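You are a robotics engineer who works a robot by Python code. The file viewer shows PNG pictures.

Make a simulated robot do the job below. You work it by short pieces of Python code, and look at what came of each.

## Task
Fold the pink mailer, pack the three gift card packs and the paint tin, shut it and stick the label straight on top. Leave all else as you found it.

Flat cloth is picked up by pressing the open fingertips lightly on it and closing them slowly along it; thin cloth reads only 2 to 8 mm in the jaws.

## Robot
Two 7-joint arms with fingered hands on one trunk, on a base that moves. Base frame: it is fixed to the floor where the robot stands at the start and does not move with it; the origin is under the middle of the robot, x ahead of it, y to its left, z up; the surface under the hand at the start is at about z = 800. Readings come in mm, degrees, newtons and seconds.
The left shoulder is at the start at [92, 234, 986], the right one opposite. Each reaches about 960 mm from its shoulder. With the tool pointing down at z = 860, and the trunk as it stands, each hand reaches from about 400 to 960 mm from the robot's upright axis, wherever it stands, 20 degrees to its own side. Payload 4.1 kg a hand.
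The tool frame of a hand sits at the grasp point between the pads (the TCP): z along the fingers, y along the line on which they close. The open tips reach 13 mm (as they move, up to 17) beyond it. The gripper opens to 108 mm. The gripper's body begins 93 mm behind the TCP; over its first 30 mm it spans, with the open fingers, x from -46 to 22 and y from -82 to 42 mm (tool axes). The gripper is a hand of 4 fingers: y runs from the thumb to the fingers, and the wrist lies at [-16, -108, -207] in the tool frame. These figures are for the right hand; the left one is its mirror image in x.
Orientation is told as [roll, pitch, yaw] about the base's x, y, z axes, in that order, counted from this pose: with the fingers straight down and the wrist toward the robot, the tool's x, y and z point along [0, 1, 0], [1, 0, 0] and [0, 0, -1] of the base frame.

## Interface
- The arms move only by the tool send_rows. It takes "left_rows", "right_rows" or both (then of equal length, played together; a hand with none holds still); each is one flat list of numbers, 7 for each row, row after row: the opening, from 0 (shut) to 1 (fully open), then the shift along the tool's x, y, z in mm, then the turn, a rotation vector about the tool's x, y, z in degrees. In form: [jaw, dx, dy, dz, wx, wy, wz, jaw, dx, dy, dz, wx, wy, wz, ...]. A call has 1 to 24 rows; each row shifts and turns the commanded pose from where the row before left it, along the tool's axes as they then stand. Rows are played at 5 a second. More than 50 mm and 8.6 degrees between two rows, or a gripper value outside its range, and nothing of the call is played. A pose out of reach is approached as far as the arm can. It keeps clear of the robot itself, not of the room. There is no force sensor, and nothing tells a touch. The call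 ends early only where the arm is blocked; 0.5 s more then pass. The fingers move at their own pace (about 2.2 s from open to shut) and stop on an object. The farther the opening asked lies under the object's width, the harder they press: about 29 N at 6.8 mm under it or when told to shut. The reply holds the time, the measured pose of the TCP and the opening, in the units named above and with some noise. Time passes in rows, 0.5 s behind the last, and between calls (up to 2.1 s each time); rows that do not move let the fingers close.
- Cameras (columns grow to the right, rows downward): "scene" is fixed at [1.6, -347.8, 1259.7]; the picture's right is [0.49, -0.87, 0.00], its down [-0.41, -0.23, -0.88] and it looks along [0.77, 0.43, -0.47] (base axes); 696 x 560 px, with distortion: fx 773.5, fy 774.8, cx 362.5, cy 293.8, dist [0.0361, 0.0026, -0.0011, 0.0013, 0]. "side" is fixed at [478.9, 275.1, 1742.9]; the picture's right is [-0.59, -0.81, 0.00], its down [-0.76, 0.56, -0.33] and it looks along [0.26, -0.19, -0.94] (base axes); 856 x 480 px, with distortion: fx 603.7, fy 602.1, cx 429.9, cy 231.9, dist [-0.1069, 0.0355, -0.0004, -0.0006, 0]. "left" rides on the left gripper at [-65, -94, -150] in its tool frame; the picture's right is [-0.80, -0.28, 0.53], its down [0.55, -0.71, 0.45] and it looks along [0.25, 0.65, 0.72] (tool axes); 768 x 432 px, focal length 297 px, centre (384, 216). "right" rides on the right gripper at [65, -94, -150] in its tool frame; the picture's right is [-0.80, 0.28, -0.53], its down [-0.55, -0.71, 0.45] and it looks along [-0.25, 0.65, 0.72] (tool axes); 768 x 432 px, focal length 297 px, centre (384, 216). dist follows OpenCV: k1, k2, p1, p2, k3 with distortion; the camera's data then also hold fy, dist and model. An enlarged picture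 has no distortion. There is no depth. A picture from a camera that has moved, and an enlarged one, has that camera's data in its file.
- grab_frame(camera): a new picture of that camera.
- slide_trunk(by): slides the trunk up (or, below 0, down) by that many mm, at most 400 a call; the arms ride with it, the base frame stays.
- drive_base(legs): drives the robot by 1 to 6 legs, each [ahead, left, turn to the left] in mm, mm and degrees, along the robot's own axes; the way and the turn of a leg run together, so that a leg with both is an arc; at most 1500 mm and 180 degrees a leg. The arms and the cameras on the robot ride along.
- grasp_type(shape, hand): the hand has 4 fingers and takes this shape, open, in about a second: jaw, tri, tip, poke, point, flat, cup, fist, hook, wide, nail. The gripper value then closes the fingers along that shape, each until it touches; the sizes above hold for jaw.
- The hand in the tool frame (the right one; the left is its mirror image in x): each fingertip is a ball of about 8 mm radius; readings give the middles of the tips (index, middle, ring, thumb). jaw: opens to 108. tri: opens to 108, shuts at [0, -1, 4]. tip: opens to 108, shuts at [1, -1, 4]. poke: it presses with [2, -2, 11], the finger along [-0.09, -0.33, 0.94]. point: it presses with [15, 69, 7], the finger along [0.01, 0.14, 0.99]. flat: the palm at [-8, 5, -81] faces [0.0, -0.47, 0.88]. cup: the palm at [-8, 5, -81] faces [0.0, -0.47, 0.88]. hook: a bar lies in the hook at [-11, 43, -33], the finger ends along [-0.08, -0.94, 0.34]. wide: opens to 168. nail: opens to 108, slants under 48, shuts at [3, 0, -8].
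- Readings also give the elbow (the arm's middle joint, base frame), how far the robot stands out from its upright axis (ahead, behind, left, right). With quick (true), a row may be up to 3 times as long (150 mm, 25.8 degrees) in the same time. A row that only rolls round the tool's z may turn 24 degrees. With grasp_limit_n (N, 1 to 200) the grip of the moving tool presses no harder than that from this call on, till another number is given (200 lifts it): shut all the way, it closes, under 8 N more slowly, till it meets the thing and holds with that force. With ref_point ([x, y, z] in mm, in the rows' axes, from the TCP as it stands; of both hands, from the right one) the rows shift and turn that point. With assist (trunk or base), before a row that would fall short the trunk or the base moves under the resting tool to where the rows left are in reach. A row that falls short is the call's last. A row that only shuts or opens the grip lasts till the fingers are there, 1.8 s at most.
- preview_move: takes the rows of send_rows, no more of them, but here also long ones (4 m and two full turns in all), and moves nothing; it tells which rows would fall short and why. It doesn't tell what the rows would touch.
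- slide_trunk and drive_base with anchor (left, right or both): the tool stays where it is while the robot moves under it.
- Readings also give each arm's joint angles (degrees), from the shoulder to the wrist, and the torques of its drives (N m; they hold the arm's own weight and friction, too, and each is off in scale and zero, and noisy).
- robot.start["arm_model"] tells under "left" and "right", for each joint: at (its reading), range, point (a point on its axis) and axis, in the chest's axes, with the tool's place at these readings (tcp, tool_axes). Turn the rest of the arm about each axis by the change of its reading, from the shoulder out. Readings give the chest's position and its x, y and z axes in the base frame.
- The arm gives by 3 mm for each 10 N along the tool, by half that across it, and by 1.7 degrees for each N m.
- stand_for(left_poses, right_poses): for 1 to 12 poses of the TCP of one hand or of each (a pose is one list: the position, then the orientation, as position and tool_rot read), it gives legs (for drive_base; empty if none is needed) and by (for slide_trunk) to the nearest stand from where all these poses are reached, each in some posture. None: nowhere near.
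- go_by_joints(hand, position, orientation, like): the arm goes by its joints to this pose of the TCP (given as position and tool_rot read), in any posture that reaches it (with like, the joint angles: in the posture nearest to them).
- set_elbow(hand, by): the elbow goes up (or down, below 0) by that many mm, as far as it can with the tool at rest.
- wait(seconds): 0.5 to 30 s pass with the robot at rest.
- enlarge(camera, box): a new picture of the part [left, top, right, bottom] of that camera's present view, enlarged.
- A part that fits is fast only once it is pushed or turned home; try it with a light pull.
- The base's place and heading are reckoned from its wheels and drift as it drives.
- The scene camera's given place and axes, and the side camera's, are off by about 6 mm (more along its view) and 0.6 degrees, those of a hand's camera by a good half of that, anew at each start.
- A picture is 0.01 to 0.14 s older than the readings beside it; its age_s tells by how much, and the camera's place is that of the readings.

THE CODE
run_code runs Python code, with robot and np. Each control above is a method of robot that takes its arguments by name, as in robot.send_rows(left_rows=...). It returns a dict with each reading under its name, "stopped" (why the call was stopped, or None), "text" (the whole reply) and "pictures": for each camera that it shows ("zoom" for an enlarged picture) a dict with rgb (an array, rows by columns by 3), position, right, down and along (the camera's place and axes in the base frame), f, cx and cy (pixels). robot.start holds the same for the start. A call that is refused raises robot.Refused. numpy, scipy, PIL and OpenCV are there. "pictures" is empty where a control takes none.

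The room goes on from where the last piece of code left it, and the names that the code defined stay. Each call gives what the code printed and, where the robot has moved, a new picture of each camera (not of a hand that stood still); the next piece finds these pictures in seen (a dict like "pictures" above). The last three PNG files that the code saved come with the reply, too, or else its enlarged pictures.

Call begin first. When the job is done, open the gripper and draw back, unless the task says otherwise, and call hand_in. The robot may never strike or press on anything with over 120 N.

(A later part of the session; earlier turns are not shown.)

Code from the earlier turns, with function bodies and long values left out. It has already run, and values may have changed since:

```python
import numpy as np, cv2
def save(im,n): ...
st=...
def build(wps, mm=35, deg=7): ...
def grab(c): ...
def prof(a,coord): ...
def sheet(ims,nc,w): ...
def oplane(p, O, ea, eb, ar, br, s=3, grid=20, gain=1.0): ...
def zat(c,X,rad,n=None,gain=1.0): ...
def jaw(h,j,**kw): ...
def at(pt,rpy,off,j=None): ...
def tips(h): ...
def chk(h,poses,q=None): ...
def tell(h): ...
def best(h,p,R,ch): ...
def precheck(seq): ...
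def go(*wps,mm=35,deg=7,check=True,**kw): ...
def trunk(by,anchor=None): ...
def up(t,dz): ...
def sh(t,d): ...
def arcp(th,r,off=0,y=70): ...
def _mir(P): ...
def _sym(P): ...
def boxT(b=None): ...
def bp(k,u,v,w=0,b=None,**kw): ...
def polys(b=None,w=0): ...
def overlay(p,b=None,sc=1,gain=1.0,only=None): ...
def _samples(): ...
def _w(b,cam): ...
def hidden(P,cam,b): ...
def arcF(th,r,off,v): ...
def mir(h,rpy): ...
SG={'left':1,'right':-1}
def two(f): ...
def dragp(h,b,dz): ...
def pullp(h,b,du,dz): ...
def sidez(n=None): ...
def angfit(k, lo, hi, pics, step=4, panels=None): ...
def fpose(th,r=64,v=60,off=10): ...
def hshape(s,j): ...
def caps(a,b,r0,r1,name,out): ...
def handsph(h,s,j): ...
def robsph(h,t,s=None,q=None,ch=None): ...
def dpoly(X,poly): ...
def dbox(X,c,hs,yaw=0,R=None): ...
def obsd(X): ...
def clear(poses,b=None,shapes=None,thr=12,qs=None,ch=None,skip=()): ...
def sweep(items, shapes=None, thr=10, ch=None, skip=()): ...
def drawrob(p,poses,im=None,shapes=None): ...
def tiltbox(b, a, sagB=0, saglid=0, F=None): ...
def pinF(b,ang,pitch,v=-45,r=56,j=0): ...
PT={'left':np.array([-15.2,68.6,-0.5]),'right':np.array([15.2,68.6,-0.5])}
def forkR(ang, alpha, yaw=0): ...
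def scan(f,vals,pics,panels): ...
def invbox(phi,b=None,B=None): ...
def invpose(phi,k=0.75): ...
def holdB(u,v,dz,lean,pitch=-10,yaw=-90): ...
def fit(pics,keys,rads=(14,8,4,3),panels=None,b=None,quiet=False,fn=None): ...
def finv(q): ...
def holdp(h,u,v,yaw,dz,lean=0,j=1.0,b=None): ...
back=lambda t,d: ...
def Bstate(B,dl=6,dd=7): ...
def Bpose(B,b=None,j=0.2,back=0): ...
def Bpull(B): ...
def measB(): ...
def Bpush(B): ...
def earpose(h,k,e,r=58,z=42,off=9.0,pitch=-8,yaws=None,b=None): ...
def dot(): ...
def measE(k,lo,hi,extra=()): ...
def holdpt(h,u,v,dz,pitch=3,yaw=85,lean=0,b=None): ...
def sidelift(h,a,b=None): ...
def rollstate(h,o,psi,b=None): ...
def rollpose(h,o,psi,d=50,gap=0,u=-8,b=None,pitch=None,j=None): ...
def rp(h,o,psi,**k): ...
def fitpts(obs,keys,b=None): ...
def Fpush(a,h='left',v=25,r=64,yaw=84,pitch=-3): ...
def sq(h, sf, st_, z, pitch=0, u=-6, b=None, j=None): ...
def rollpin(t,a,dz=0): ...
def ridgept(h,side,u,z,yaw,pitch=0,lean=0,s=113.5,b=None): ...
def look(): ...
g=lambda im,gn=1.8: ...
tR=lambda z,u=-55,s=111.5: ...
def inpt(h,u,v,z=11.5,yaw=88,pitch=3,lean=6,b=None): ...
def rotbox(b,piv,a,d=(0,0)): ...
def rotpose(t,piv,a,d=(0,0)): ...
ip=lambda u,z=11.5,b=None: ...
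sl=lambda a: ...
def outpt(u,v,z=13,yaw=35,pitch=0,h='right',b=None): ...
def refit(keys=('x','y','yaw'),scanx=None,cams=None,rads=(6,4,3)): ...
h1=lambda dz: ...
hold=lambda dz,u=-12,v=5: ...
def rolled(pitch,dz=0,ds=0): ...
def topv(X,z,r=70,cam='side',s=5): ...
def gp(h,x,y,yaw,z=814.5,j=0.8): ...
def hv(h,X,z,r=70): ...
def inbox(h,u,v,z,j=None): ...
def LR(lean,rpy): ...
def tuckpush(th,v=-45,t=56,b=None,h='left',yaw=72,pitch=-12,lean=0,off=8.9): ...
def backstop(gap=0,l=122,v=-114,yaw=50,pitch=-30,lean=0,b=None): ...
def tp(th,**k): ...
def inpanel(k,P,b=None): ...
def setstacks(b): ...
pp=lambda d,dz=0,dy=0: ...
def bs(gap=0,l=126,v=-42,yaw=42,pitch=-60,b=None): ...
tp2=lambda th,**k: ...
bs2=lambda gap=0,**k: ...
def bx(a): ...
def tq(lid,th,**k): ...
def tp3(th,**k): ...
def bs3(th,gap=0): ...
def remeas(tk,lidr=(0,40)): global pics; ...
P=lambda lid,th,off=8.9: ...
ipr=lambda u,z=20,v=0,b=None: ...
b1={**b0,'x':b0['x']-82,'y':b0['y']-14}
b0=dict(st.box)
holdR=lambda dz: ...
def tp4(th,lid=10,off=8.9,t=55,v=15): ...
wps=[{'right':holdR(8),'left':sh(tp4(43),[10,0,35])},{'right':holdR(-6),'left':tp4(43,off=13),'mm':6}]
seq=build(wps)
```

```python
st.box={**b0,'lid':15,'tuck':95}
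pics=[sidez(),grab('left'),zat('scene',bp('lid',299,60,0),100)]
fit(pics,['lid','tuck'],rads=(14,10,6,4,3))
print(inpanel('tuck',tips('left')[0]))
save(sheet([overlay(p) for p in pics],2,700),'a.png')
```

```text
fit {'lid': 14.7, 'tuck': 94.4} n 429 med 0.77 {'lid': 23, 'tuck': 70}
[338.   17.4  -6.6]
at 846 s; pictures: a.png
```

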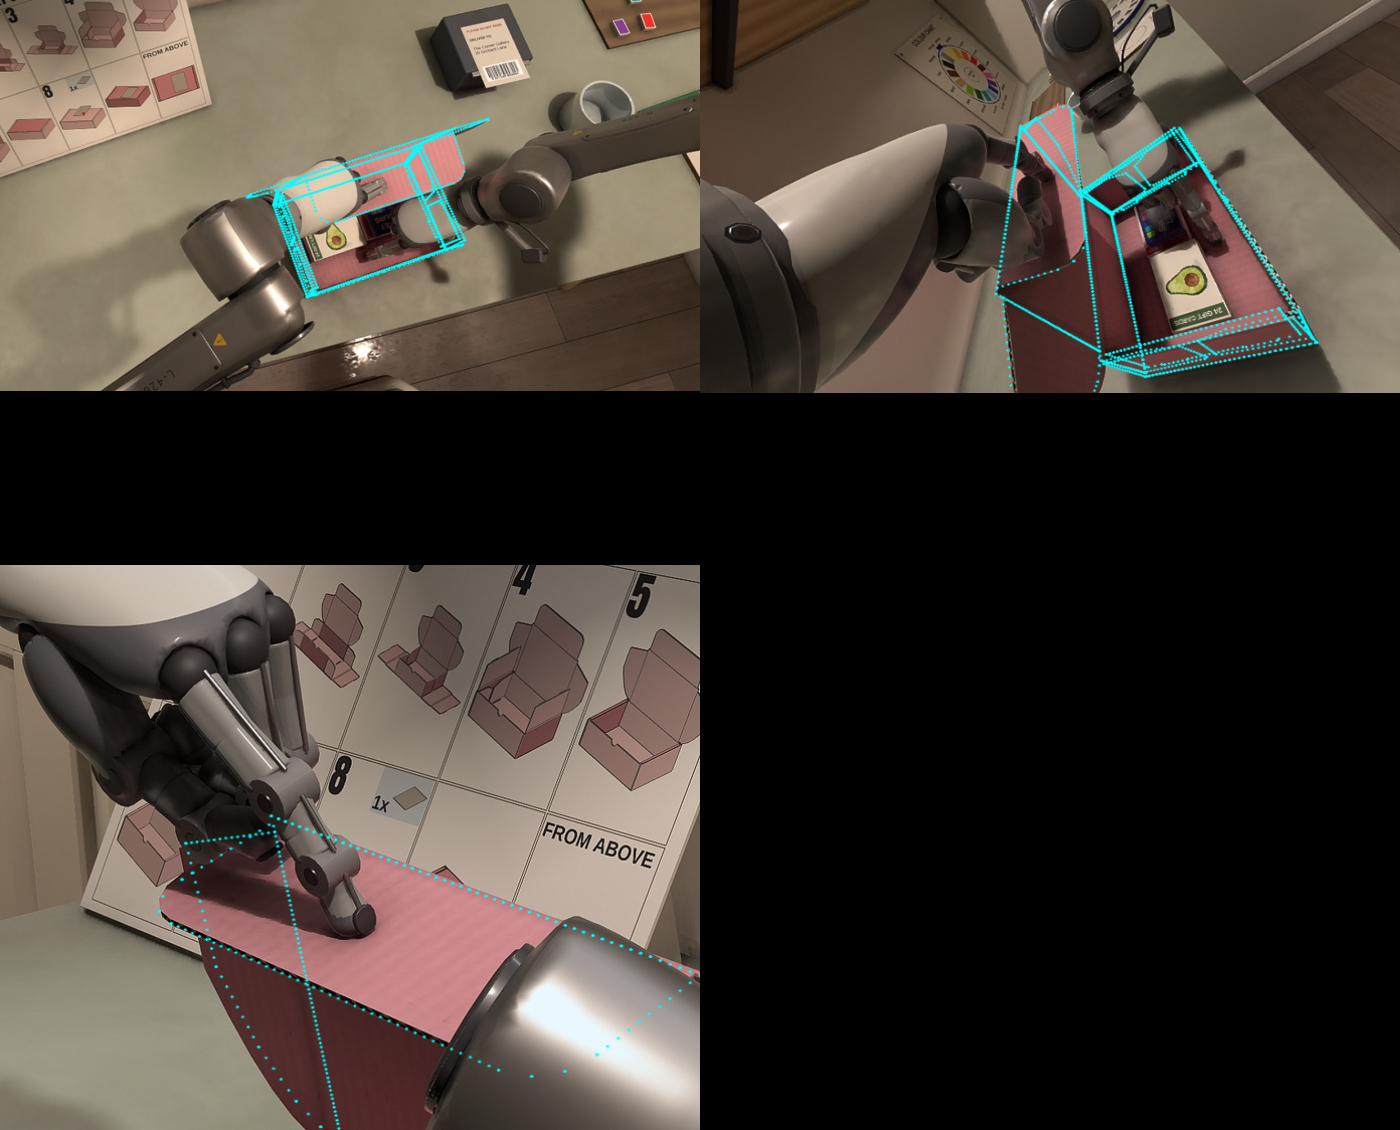

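```python
go({'left':tp4(108,lid=13.5,t=39,off=8.2),'mm':2},verbose=False)
go(*[{'left':tp4(th,lid=l,t=39,off=8.9),'mm':5} for th,l in ((95,13),(80,12),(65,11))],{'left':up(tp4(55,t=39),15),'mm':8})
st.box={**b0,'lid':10,'tuck':68}
pics=[sidez(),grab('left'),zat('scene',bp('lid',299,60,0),100)]
fit(pics,['lid','tuck'],rads=(20,14,10,6,4,3)); b0=dict(st.box)
def dust(h,ph,l=66,d=52,lid=7,off=8.9,b=None,pitch=-30,yaw=None):
    b={**(b or b0),'lid':lid}; k='d'+h[0].upper(); sg=SG[h]
    if yaw is None: yaw=np.interp(ph,[0,45,100],[102,92,80])
    return at(bp(k,149.7+l,sg*(107+d),-off,b=b,**{k:ph}),[0,pitch,b['yaw']-sg*yaw],PT[h])
d0=dust('left',0,off=22)
wps=[{'left':sh(st.cmd['left'],[0,130,10])},{'left':sh(d0,[0,60,50])},{'left':sh(d0,[0,35,0])},{'left':d0,'mm':15}]
seq=build(wps); sweep([(i,{'left':q},b0) for i,q in enumerate(seq['left'])],thr=15)
sweep([(ph,{'left':dust('left',ph),'right':holdR(0)},{**b0,'dL':ph,'lid':7}) for ph in (0,20,40,60,80,95)],thr=12,skip=('floor','table','stackR'))
print(precheck(build(wps+[{'left':dust('left',ph)} for ph in (0,30,60,90)]))); dot()
```

```text
left t=850.5 pos [ 575.   104.6 1052.1] rpy [  0.   -9.8 -80.9] err [-0.2  0.7 -0.2] 0.4deg w 103.5 q [ 52  56 -43 118  92 -60 -18]
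fit {'lid': 10.5, 'tuck': 66.8} n 452 med 0.93 {'lid': 3, 'tuck': 118}
all clear
l:indextip/dL 0@95; l:index2/dL 2@0
True
at 851 s; pictures: scene, right, left, side
```

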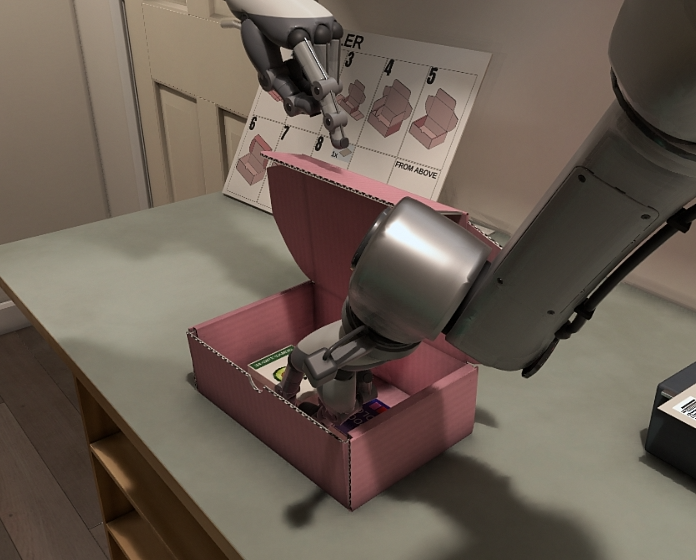

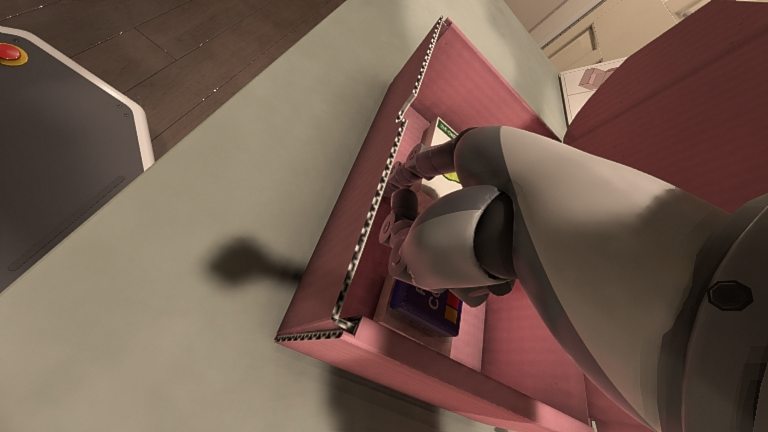

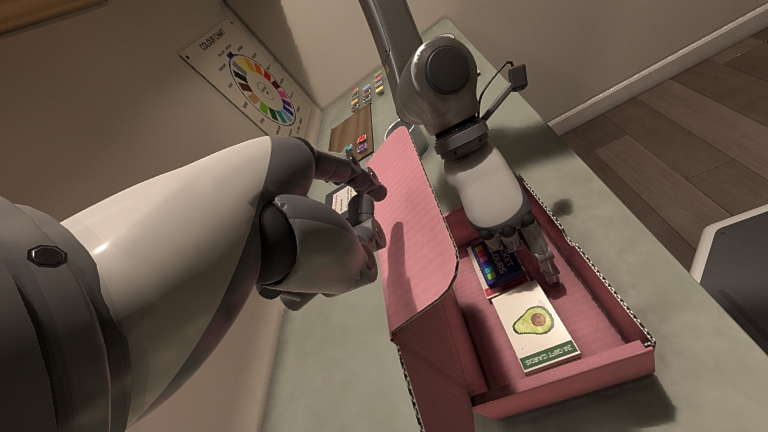

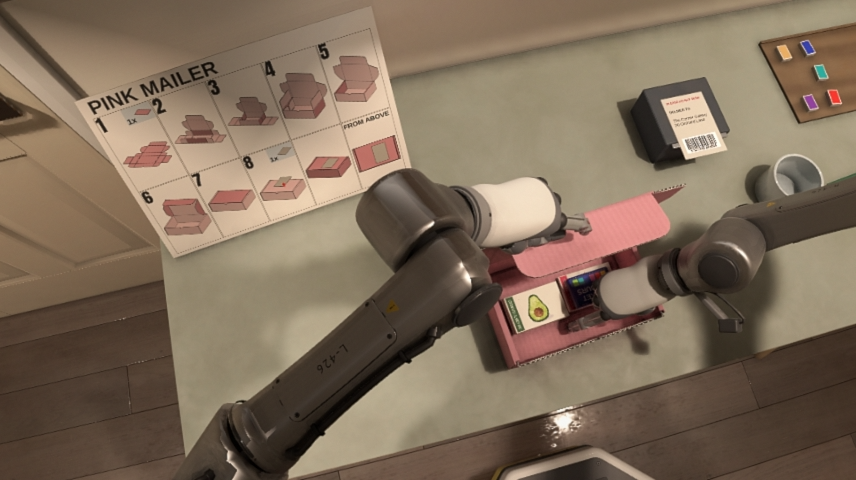

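```python
DL=lambda ph,**k: dust('left',ph,**{**dict(l=58,d=51,lid=9),**k})
d0=DL(0,off=22)
go({'left':sh(st.cmd['left'],[0,130,10])},{'left':sh(d0,[0,60,50])},{'left':sh(d0,[0,35,0])},{'left':d0,'mm':15},verbose=False)
go(*[{'left':DL(ph),'mm':4} for ph in (0,10,20,30,40,50)])
def mflap(k,lo,hi,X,lid=None):
    global pics
    pics=[sidez(),grab('left'),grab('right'),zat('scene',X,110)]
    if lid is not None: st.box['lid']=lid
    fit(pics,['x','y','yaw','lid'],rads=(14,10,6,4),quiet=True)
    scan(lambda a:{**st.box,k:a},np.arange(lo,hi),pics,[k])
    fit(pics,['x','y','yaw','B','lid',k],rads=(6,4,3))
    save(sheet([overlay(p) for p in pics],2,700),'a.png')
st.box['dL']=35
mflap('dL',15,60,bp('lid',200,107,0),14)
print(inpanel('dL',tips('left')[0]))
```

```text
left t=858.2 pos [580.6 229.7 892.7] rpy [ -0.2 -29.7 -86.4] err [-0.3  2.8 -1.8] 0.4deg w 103.5 q [ 29  52 -29  90 122 -65 -74]
scan 43 3.52 vs 2.15
fit {'x': 537.0, 'y': 19.9, 'yaw': 4.7, 'B': 87.4, 'lid': 14.8, 'dL': 42.5} n 826 med 1.08 {'B': 1, 'lid': 18, 'dL': 35}
[206.9 153.3 -10.9]
at 858 s; pictures: scene, left, side, a.png
```

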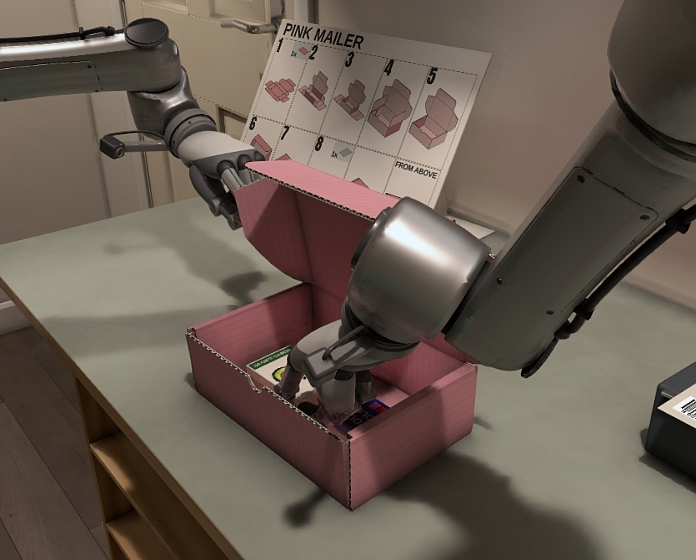

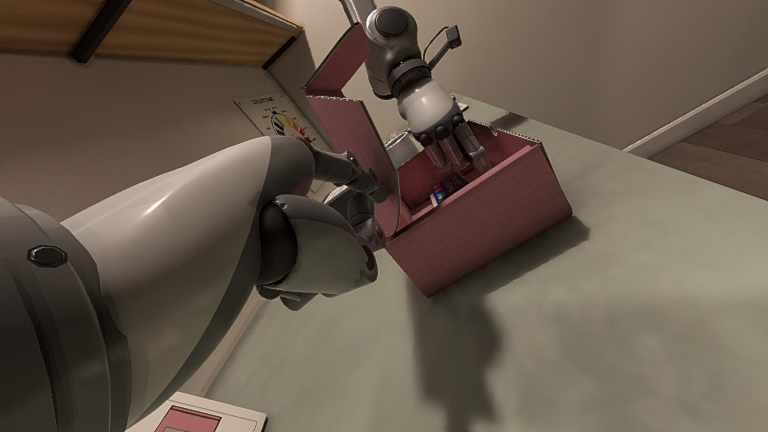

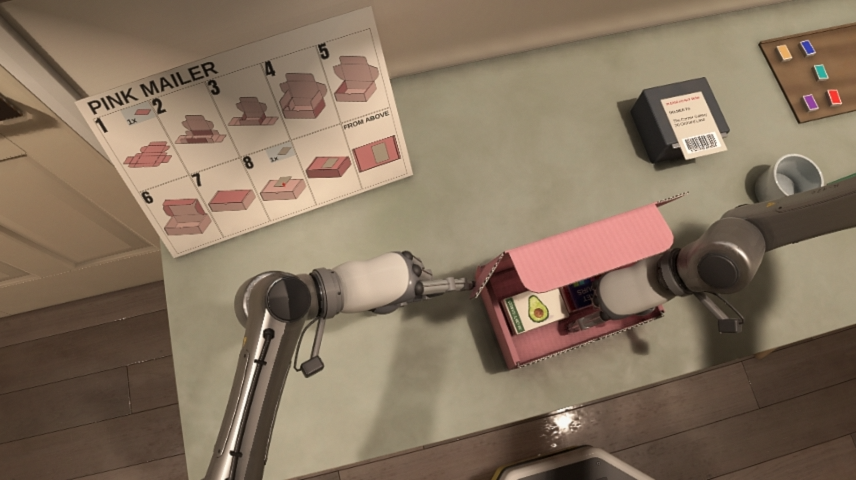

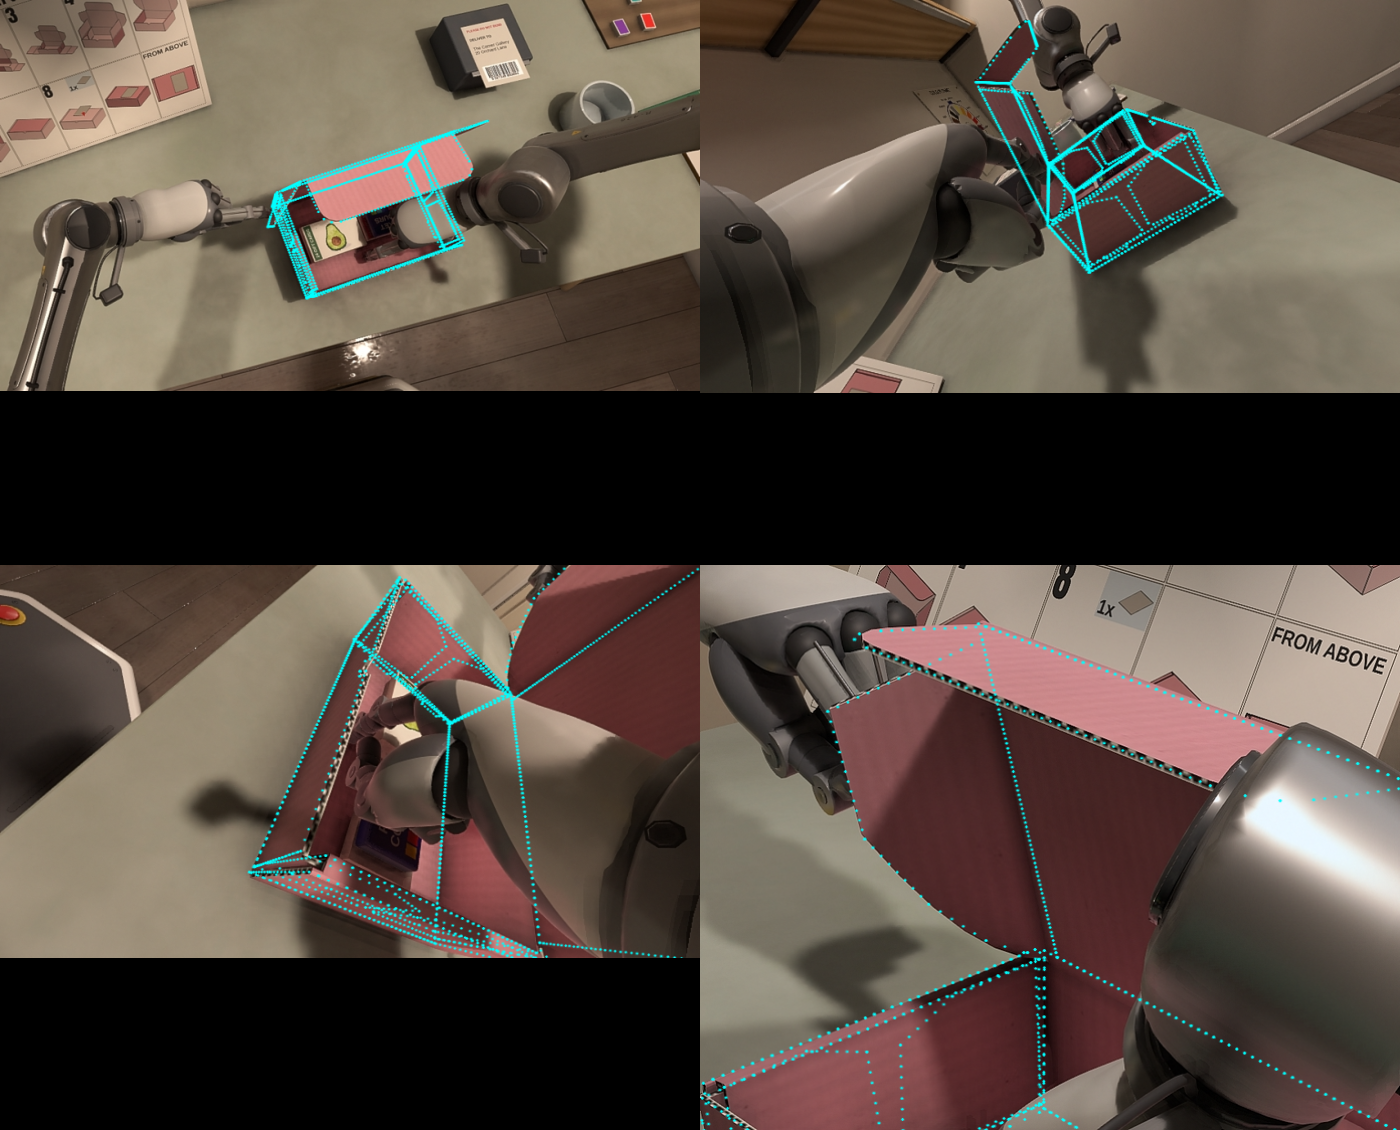

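```python
b0={**st.box,'B':86.6}
go(*[{'left':DL(ph,d=47,lid=l),'mm':4} for ph,l in ((52,13),(62,11),(72,10),(82,9),(92,9),(101,9))])
st.box['dL']=95
mflap('dL',75,110,bp('lid',200,107,0),10)
print(inpanel('dL',tips('left')[0]))
```

```text
left t=862.1 pos [554.3 191.5 892. ] rpy [ -0.1 -29.9 -75.3] err [-1.2  2.1 -1. ] 0.1deg w 103.5 q [ 23  56 -33 107 112 -44 -60]
scan 96 3.42 vs 2.59
fit {'x': 537.6, 'y': 18.3, 'yaw': 4.5, 'B': 87.7, 'lid': 11.7, 'dL': 96.2} n 774 med 1.22 {'B': 3, 'lid': 21, 'dL': 27}
[209.2 150.7  -8.8]
at 862 s; pictures: scene, right, left, side, a.png
```

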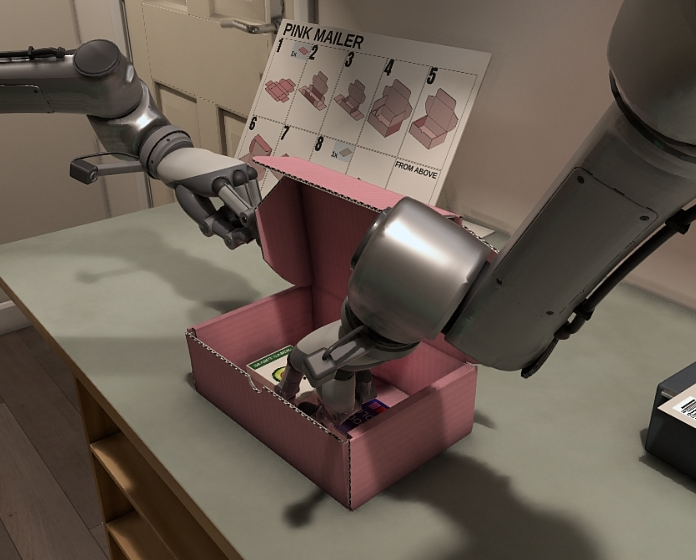

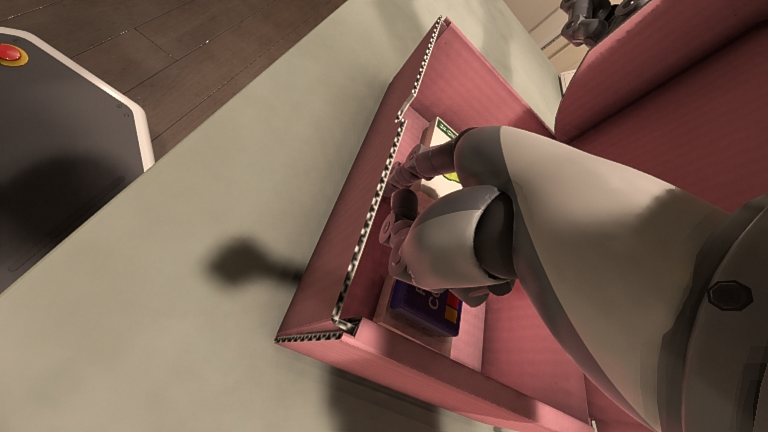

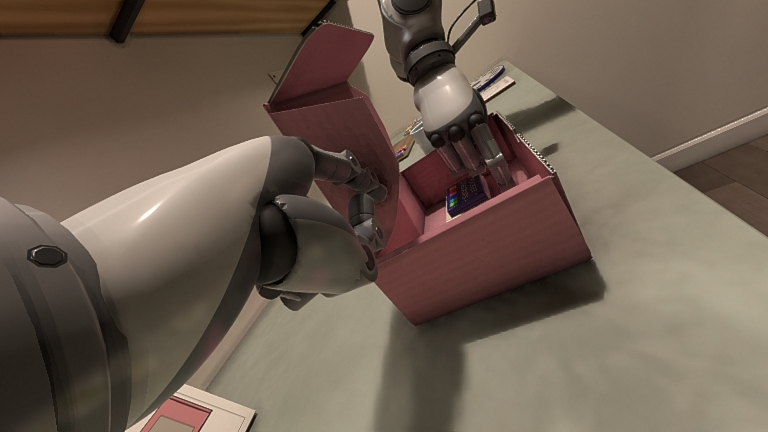

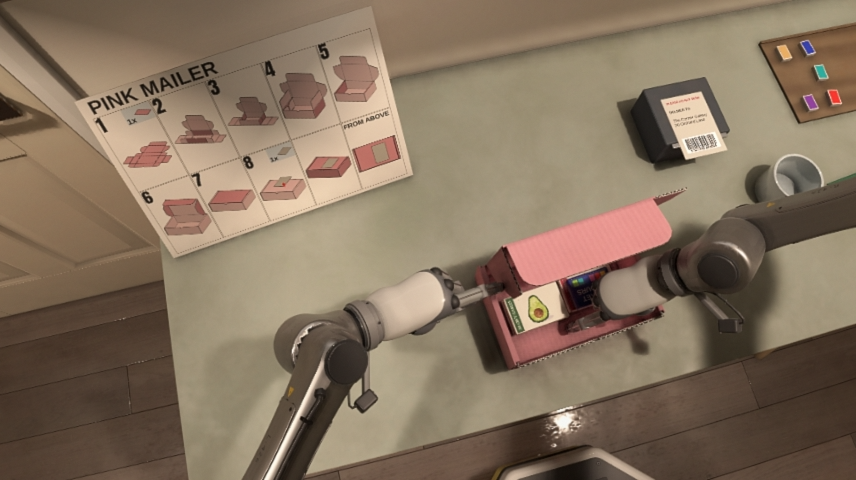

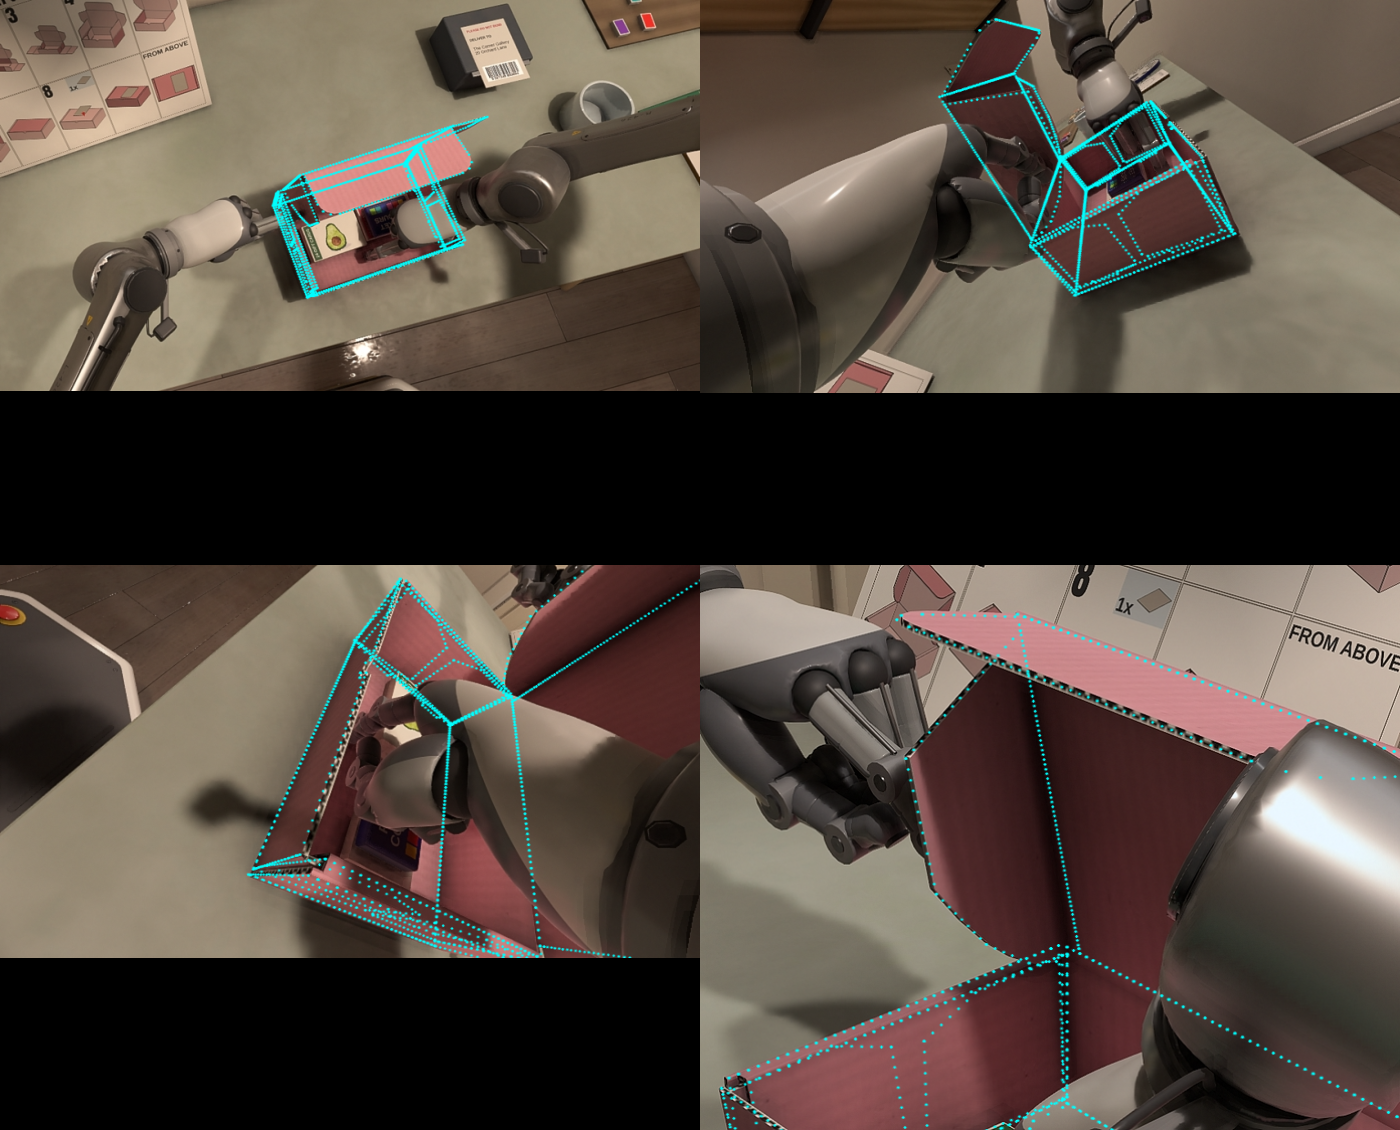

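```python
go({'left':DL(107,d=46,lid=9),'mm':2},*[{'left':DL(ph,d=46,lid=9),'mm':6} for ph in (95,80,65)],{'left':sh(DL(60,d=46,lid=9),[0,25,0]),'mm':8},verbose=False)
st.box['dL']=68
mflap('dL',50,90,bp('lid',200,107,0),10)
b0=dict(st.box); setstacks(b0)
for yaw,pitch,lean in [(85,6,-5),(88,6,-9),(90,8,-12)]:
    f=lambda dz:holdpt('left',-50,-5,dz,pitch=pitch,yaw=yaw,lean=lean,b=b0)
    print('hold',yaw,pitch,lean,end=': ')
    sweep([(dz,{'left':f(dz)},b0) for dz in (0,30,60,90)],thr=14,skip=('floor','table'))
```

```text
scan 68 3.40 vs 2.86
fit {'x': 537.6, 'y': 18.8, 'yaw': 4.7, 'B': 88.1, 'lid': 7.6, 'dL': 65.4} n 845 med 1.06 {'B': 1, 'lid': 19, 'dL': 29}
hold 85 6 -5: l:middle1/stackL 11@0; l:middle2/stackL 11@0; l:palm/tuck 11@90; l:ring2/stackL 12@0; l:ring1/stackL 12@0; l:thumb1/F 13@0
hold 88 6 -9: l:thumb1/F 12@0; l:middle1/stackL 13@0; l:middle2/stackL 13@0; l:index1/F 13@0
hold 90 8 -12: l:index1/F 10@0; l:thumb1/F 11@0; l:index2/F 12@0
at 866 s; pictures: scene, left, side, a.png
```

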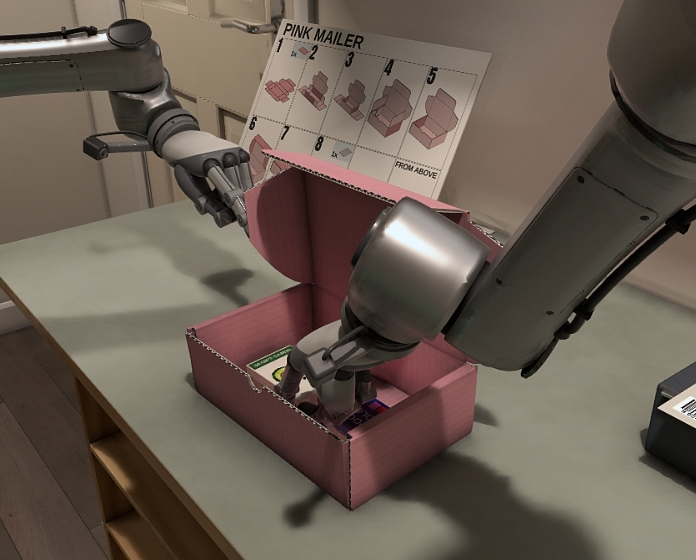

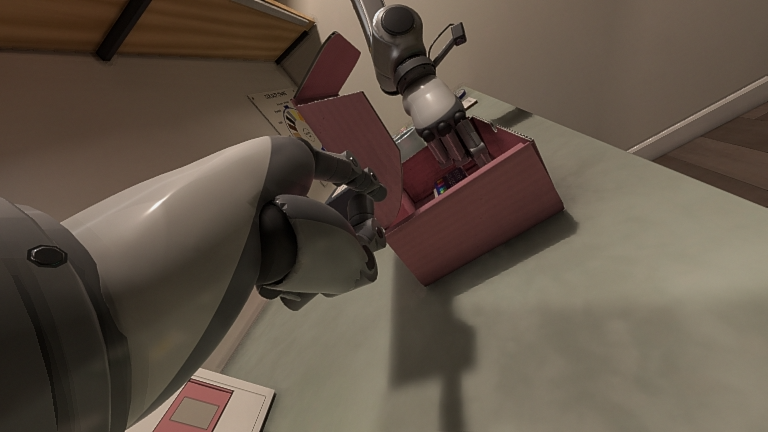

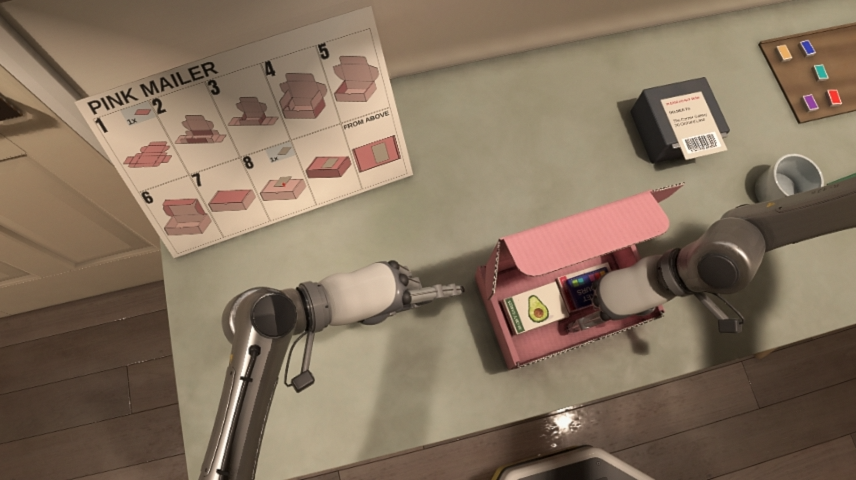

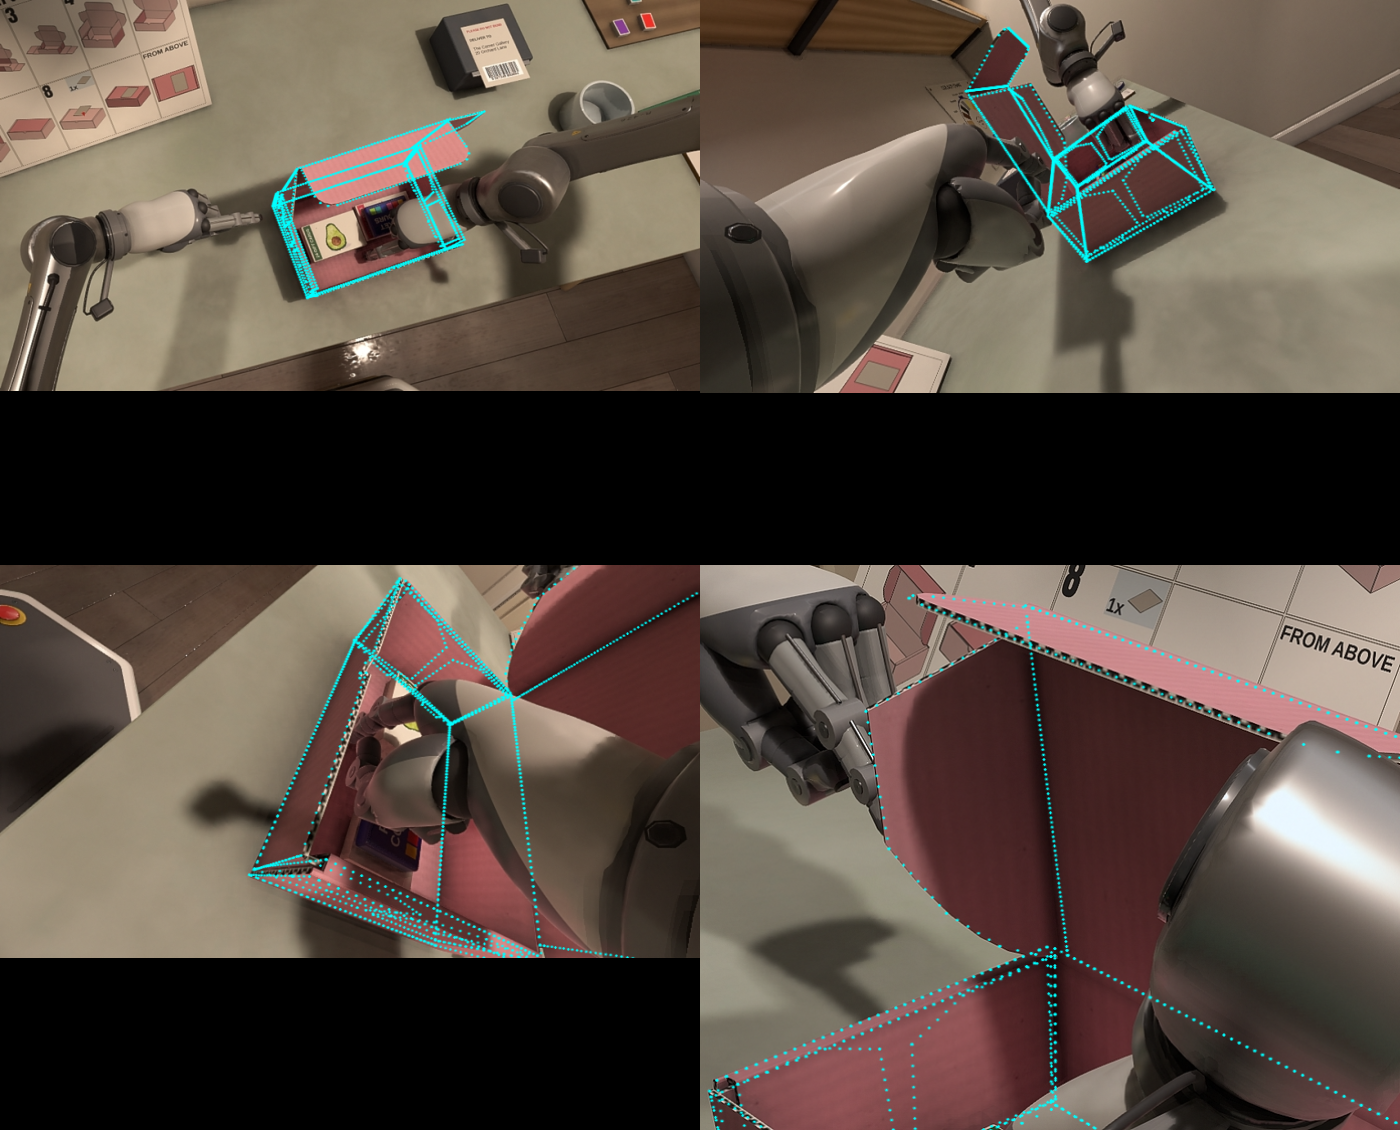

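```python
holdL=lambda dz: holdpt('left',-50,-5,dz,pitch=6,yaw=88,lean=-9,b=b0)
hR=lambda dz: holdpt('right',-52,5,dz,pitch=3,yaw=88,lean=-9,b=b0)
DR=lambda ph,**k: dust('right',ph,**{**dict(l=58,d=51,lid=7.5,pitch=-22),**k})
d0=DR(0,off=24)
wpsR=[{'right':holdR(10),'mm':6},{'right':hR(45),'mm':15},{'right':hR(92),'mm':20},{'right':sh(hR(115),[0,-170,0])},{'right':sh(d0,[-40,-50,10])},{'right':sh(d0,[0,-40,0])},{'right':d0,'mm':15}]
seq=build(wpsR); sweep([(i,{'right':q},b0) for i,q in enumerate(seq['right'])],thr=20,skip=('floor','stackR')); print(precheck(seq))
wpsL=[{'left':at([490,200,925],[0,-20,-80],PT['left'])},{'left':sh(holdL(98),[-8,70,0])},{'left':holdL(92)},{'left':holdL(8),'mm':20}]
seq=build(wpsL); sweep([(i,{'left':q},b0) for i,q in enumerate(seq['left'])],thr=15,skip=('floor','table')); print(precheck(seq))
sweep([(ph,{'right':DR(ph),'left':holdL(0)},{**b0,'dR':ph}) for ph in (0,20,40,60,80,100)],thr=25,skip=('floor','stackL','F'))
```

```text
r:indextip/table 2@0; r:thumb1/F 13@0; r:indextip/dR 15@22; r:thumb2/F 15@0; r:index2/table 15@0; r:palm/tuck 16@8; r:index2/F 16@0; r:index1/F 16@0; r:thumbtip/F 17@0; r:indextip/stackL 17@0; r:index2/stackL 17@0; r:indextip/F 18@0; r:index2/dR 18@23
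True
l:ring1/dL 10@5; l:palm/dL 11@5; l:ring2/dL 11@5; l:palm/tuck 14@9; l:thumb1/F 14@14; l:index1/F 14@14; l:index2/F 15@14
True
r:indextip/dR 0@100; l:indextip/table 3@0; r:index2/dR 3@0; r:index1/dR 14@0; l:index2/table 15@0; l:thumb1/iL 19@0; l:thumb1/rL 19@0; l:indextip/stackR 22@0; l:flange/dL 22@0; l:index2/stackR 23@0; l:thumb2/iL 23@0; l:thumb2/rL 23@0; l:thumb1/eFL 24@0; l:wrist/dL 24@0
at 866 s; pictures: scene, side
```

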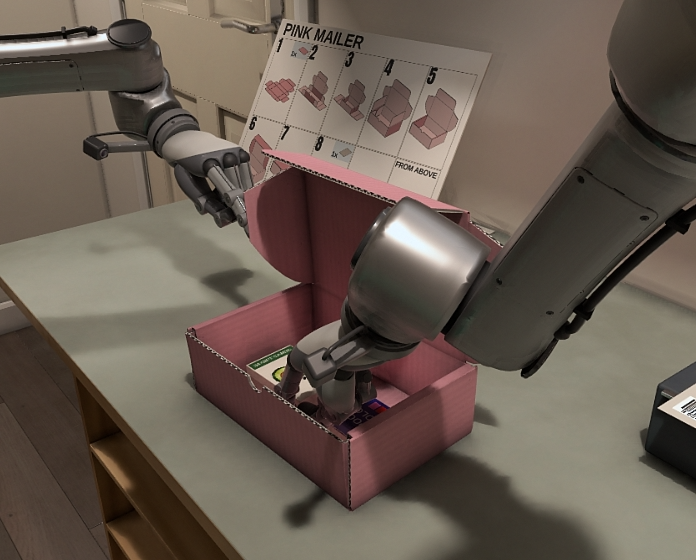

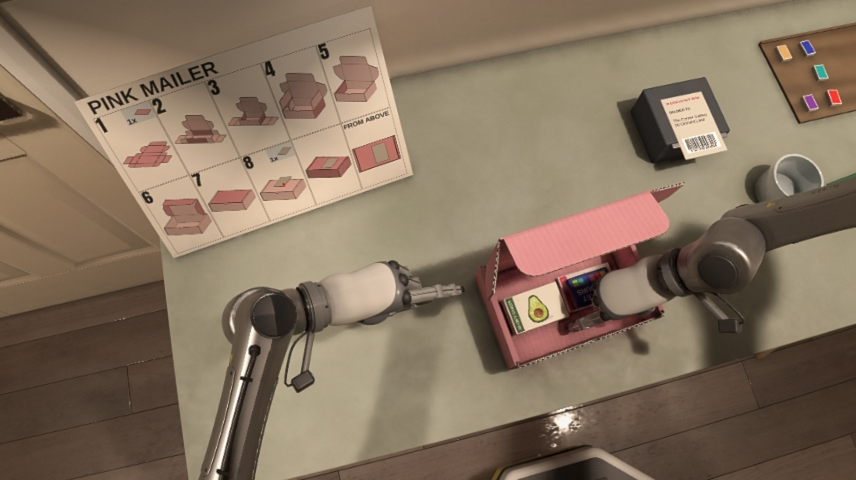

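```python
go(*wpsR)
wpsL[0]={'left':at([470,205,925],[0,-20,-75],PT['left'])}; wpsL[1]={'left':sh(holdL(98),[-15,70,0])}
go(*wpsL,{'left':holdL(-5),'mm':5})
go(*[{'right':DR(ph),'mm':4} for ph in (0,10,20,30,40,50)])
st.box['dR']=40
mflap('dR',15,60,bp('lid',200,-107,0),12)
print(inpanel('dR',tips('right')[0]))
```

```text
right t=871.4 pos [ 681.  -187.6  909.3] rpy [  0.2 -21.6 106.9] err [ 0.6 -0.4  1.1] 0.5deg w 103.7 q [  67   38 -101   32  -10   85   57]
left t=875.5 pos [493.3  80.  816.5] rpy [  8.9   4.  -82.3] err [-0.8  0.8  3.6] 0.9deg w 103.5 q [ 33  43 -61 120  46 -59 -12]
right t=879.8 pos [ 610.6 -189.6  901.8] rpy [  0.2 -21.9  95.5] err [-0.4 -3.8 -0.9] 0.2deg w 0.0 q [ 62  57 -94  71 -14  57  65]
scan 42 3.40 vs 2.05
fit {'x': 535.1, 'y': 18.2, 'yaw': 4.1, 'B': 88.9, 'lid': 11.7, 'dR': 41.2} n 680 med 1.20 {'B': 1, 'lid': 20, 'dR': 31}
[ 208.5 -154.6  -10.8]
at 880 s; pictures: scene, right, left, side, a.png
```

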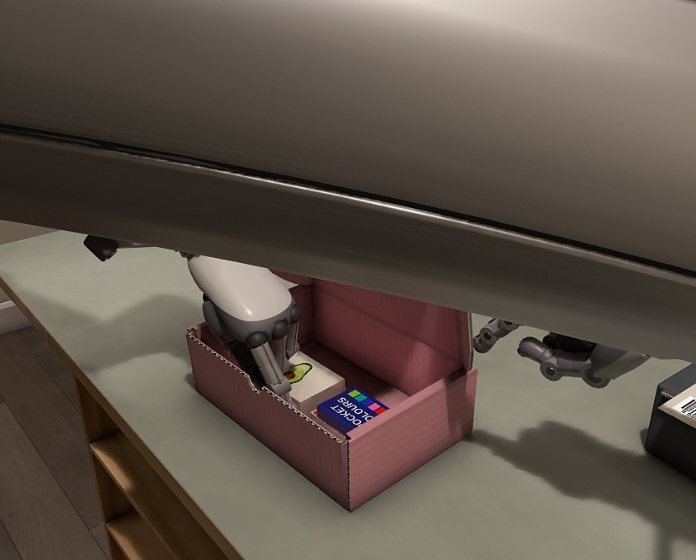

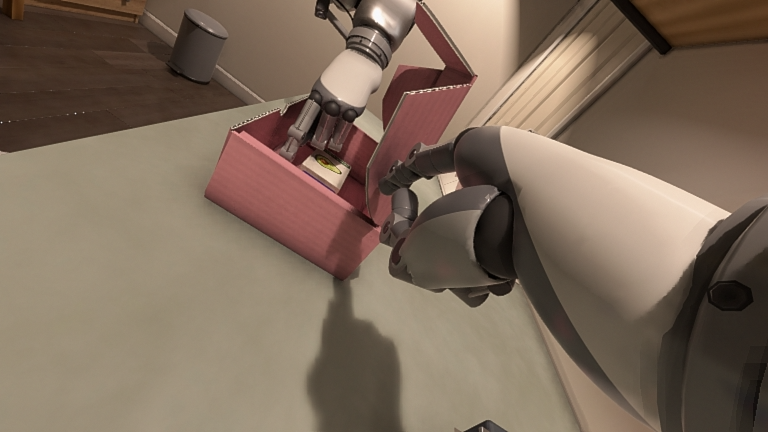

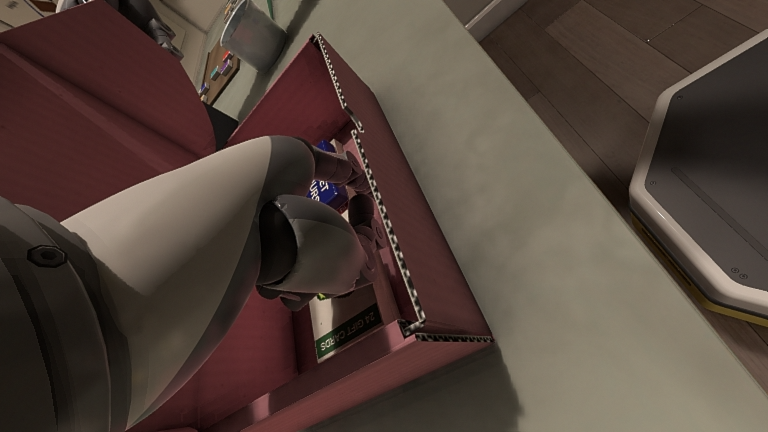

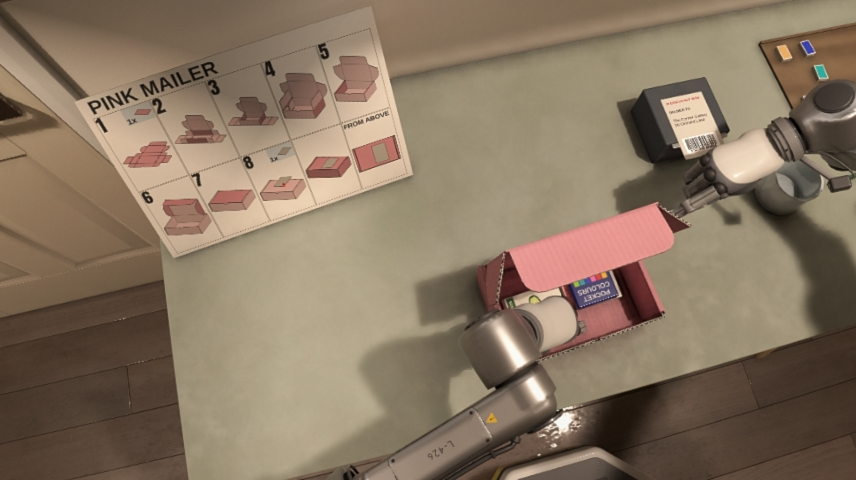

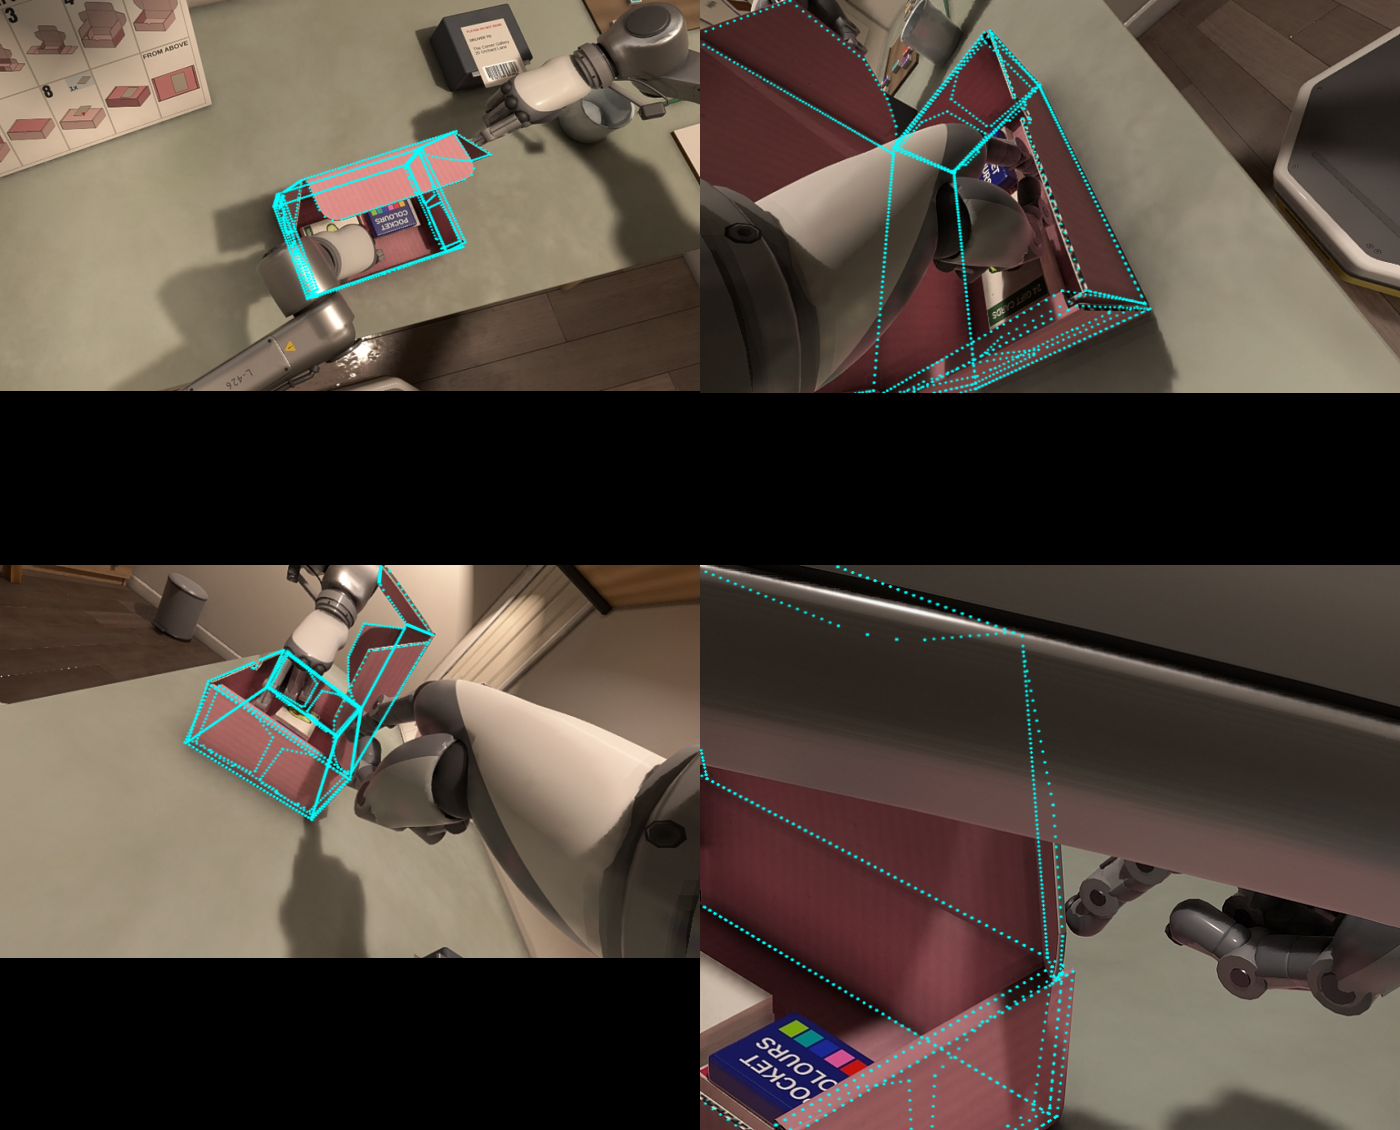

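```python
b0={**st.box,'B':88.1,'x':536.5}
go(*[{'right':DR(ph,d=47,lid=l),'mm':4} for ph,l in ((52,11),(62,9),(72,8),(82,7.5),(92,7.5),(101,7.5),(107,7.5))])
st.box['dR']=100
mflap('dR',80,115,bp('lid',200,-107,0),10)
print(inpanel('dR',tips('right')[0]))
```

```text
right t=883.9 pos [ 578.6 -149.5  902. ] rpy [  0.  -22.   84.2] err [ 0.3 -3.2  0.7] 0.1deg w 103.6 q [ 57  62 -90  89 -15  34  71]
scan 101 2.48 vs 1.74
fit {'x': 535.1, 'y': 18.2, 'yaw': 4.2, 'B': 88.4, 'lid': 8.8, 'dR': 99.6} n 680 med 1.46 {'B': 1, 'lid': 19, 'dR': 16}
[ 209.3 -150.5   -7. ]
at 884 s; pictures: scene, right, left, side, a.png
```

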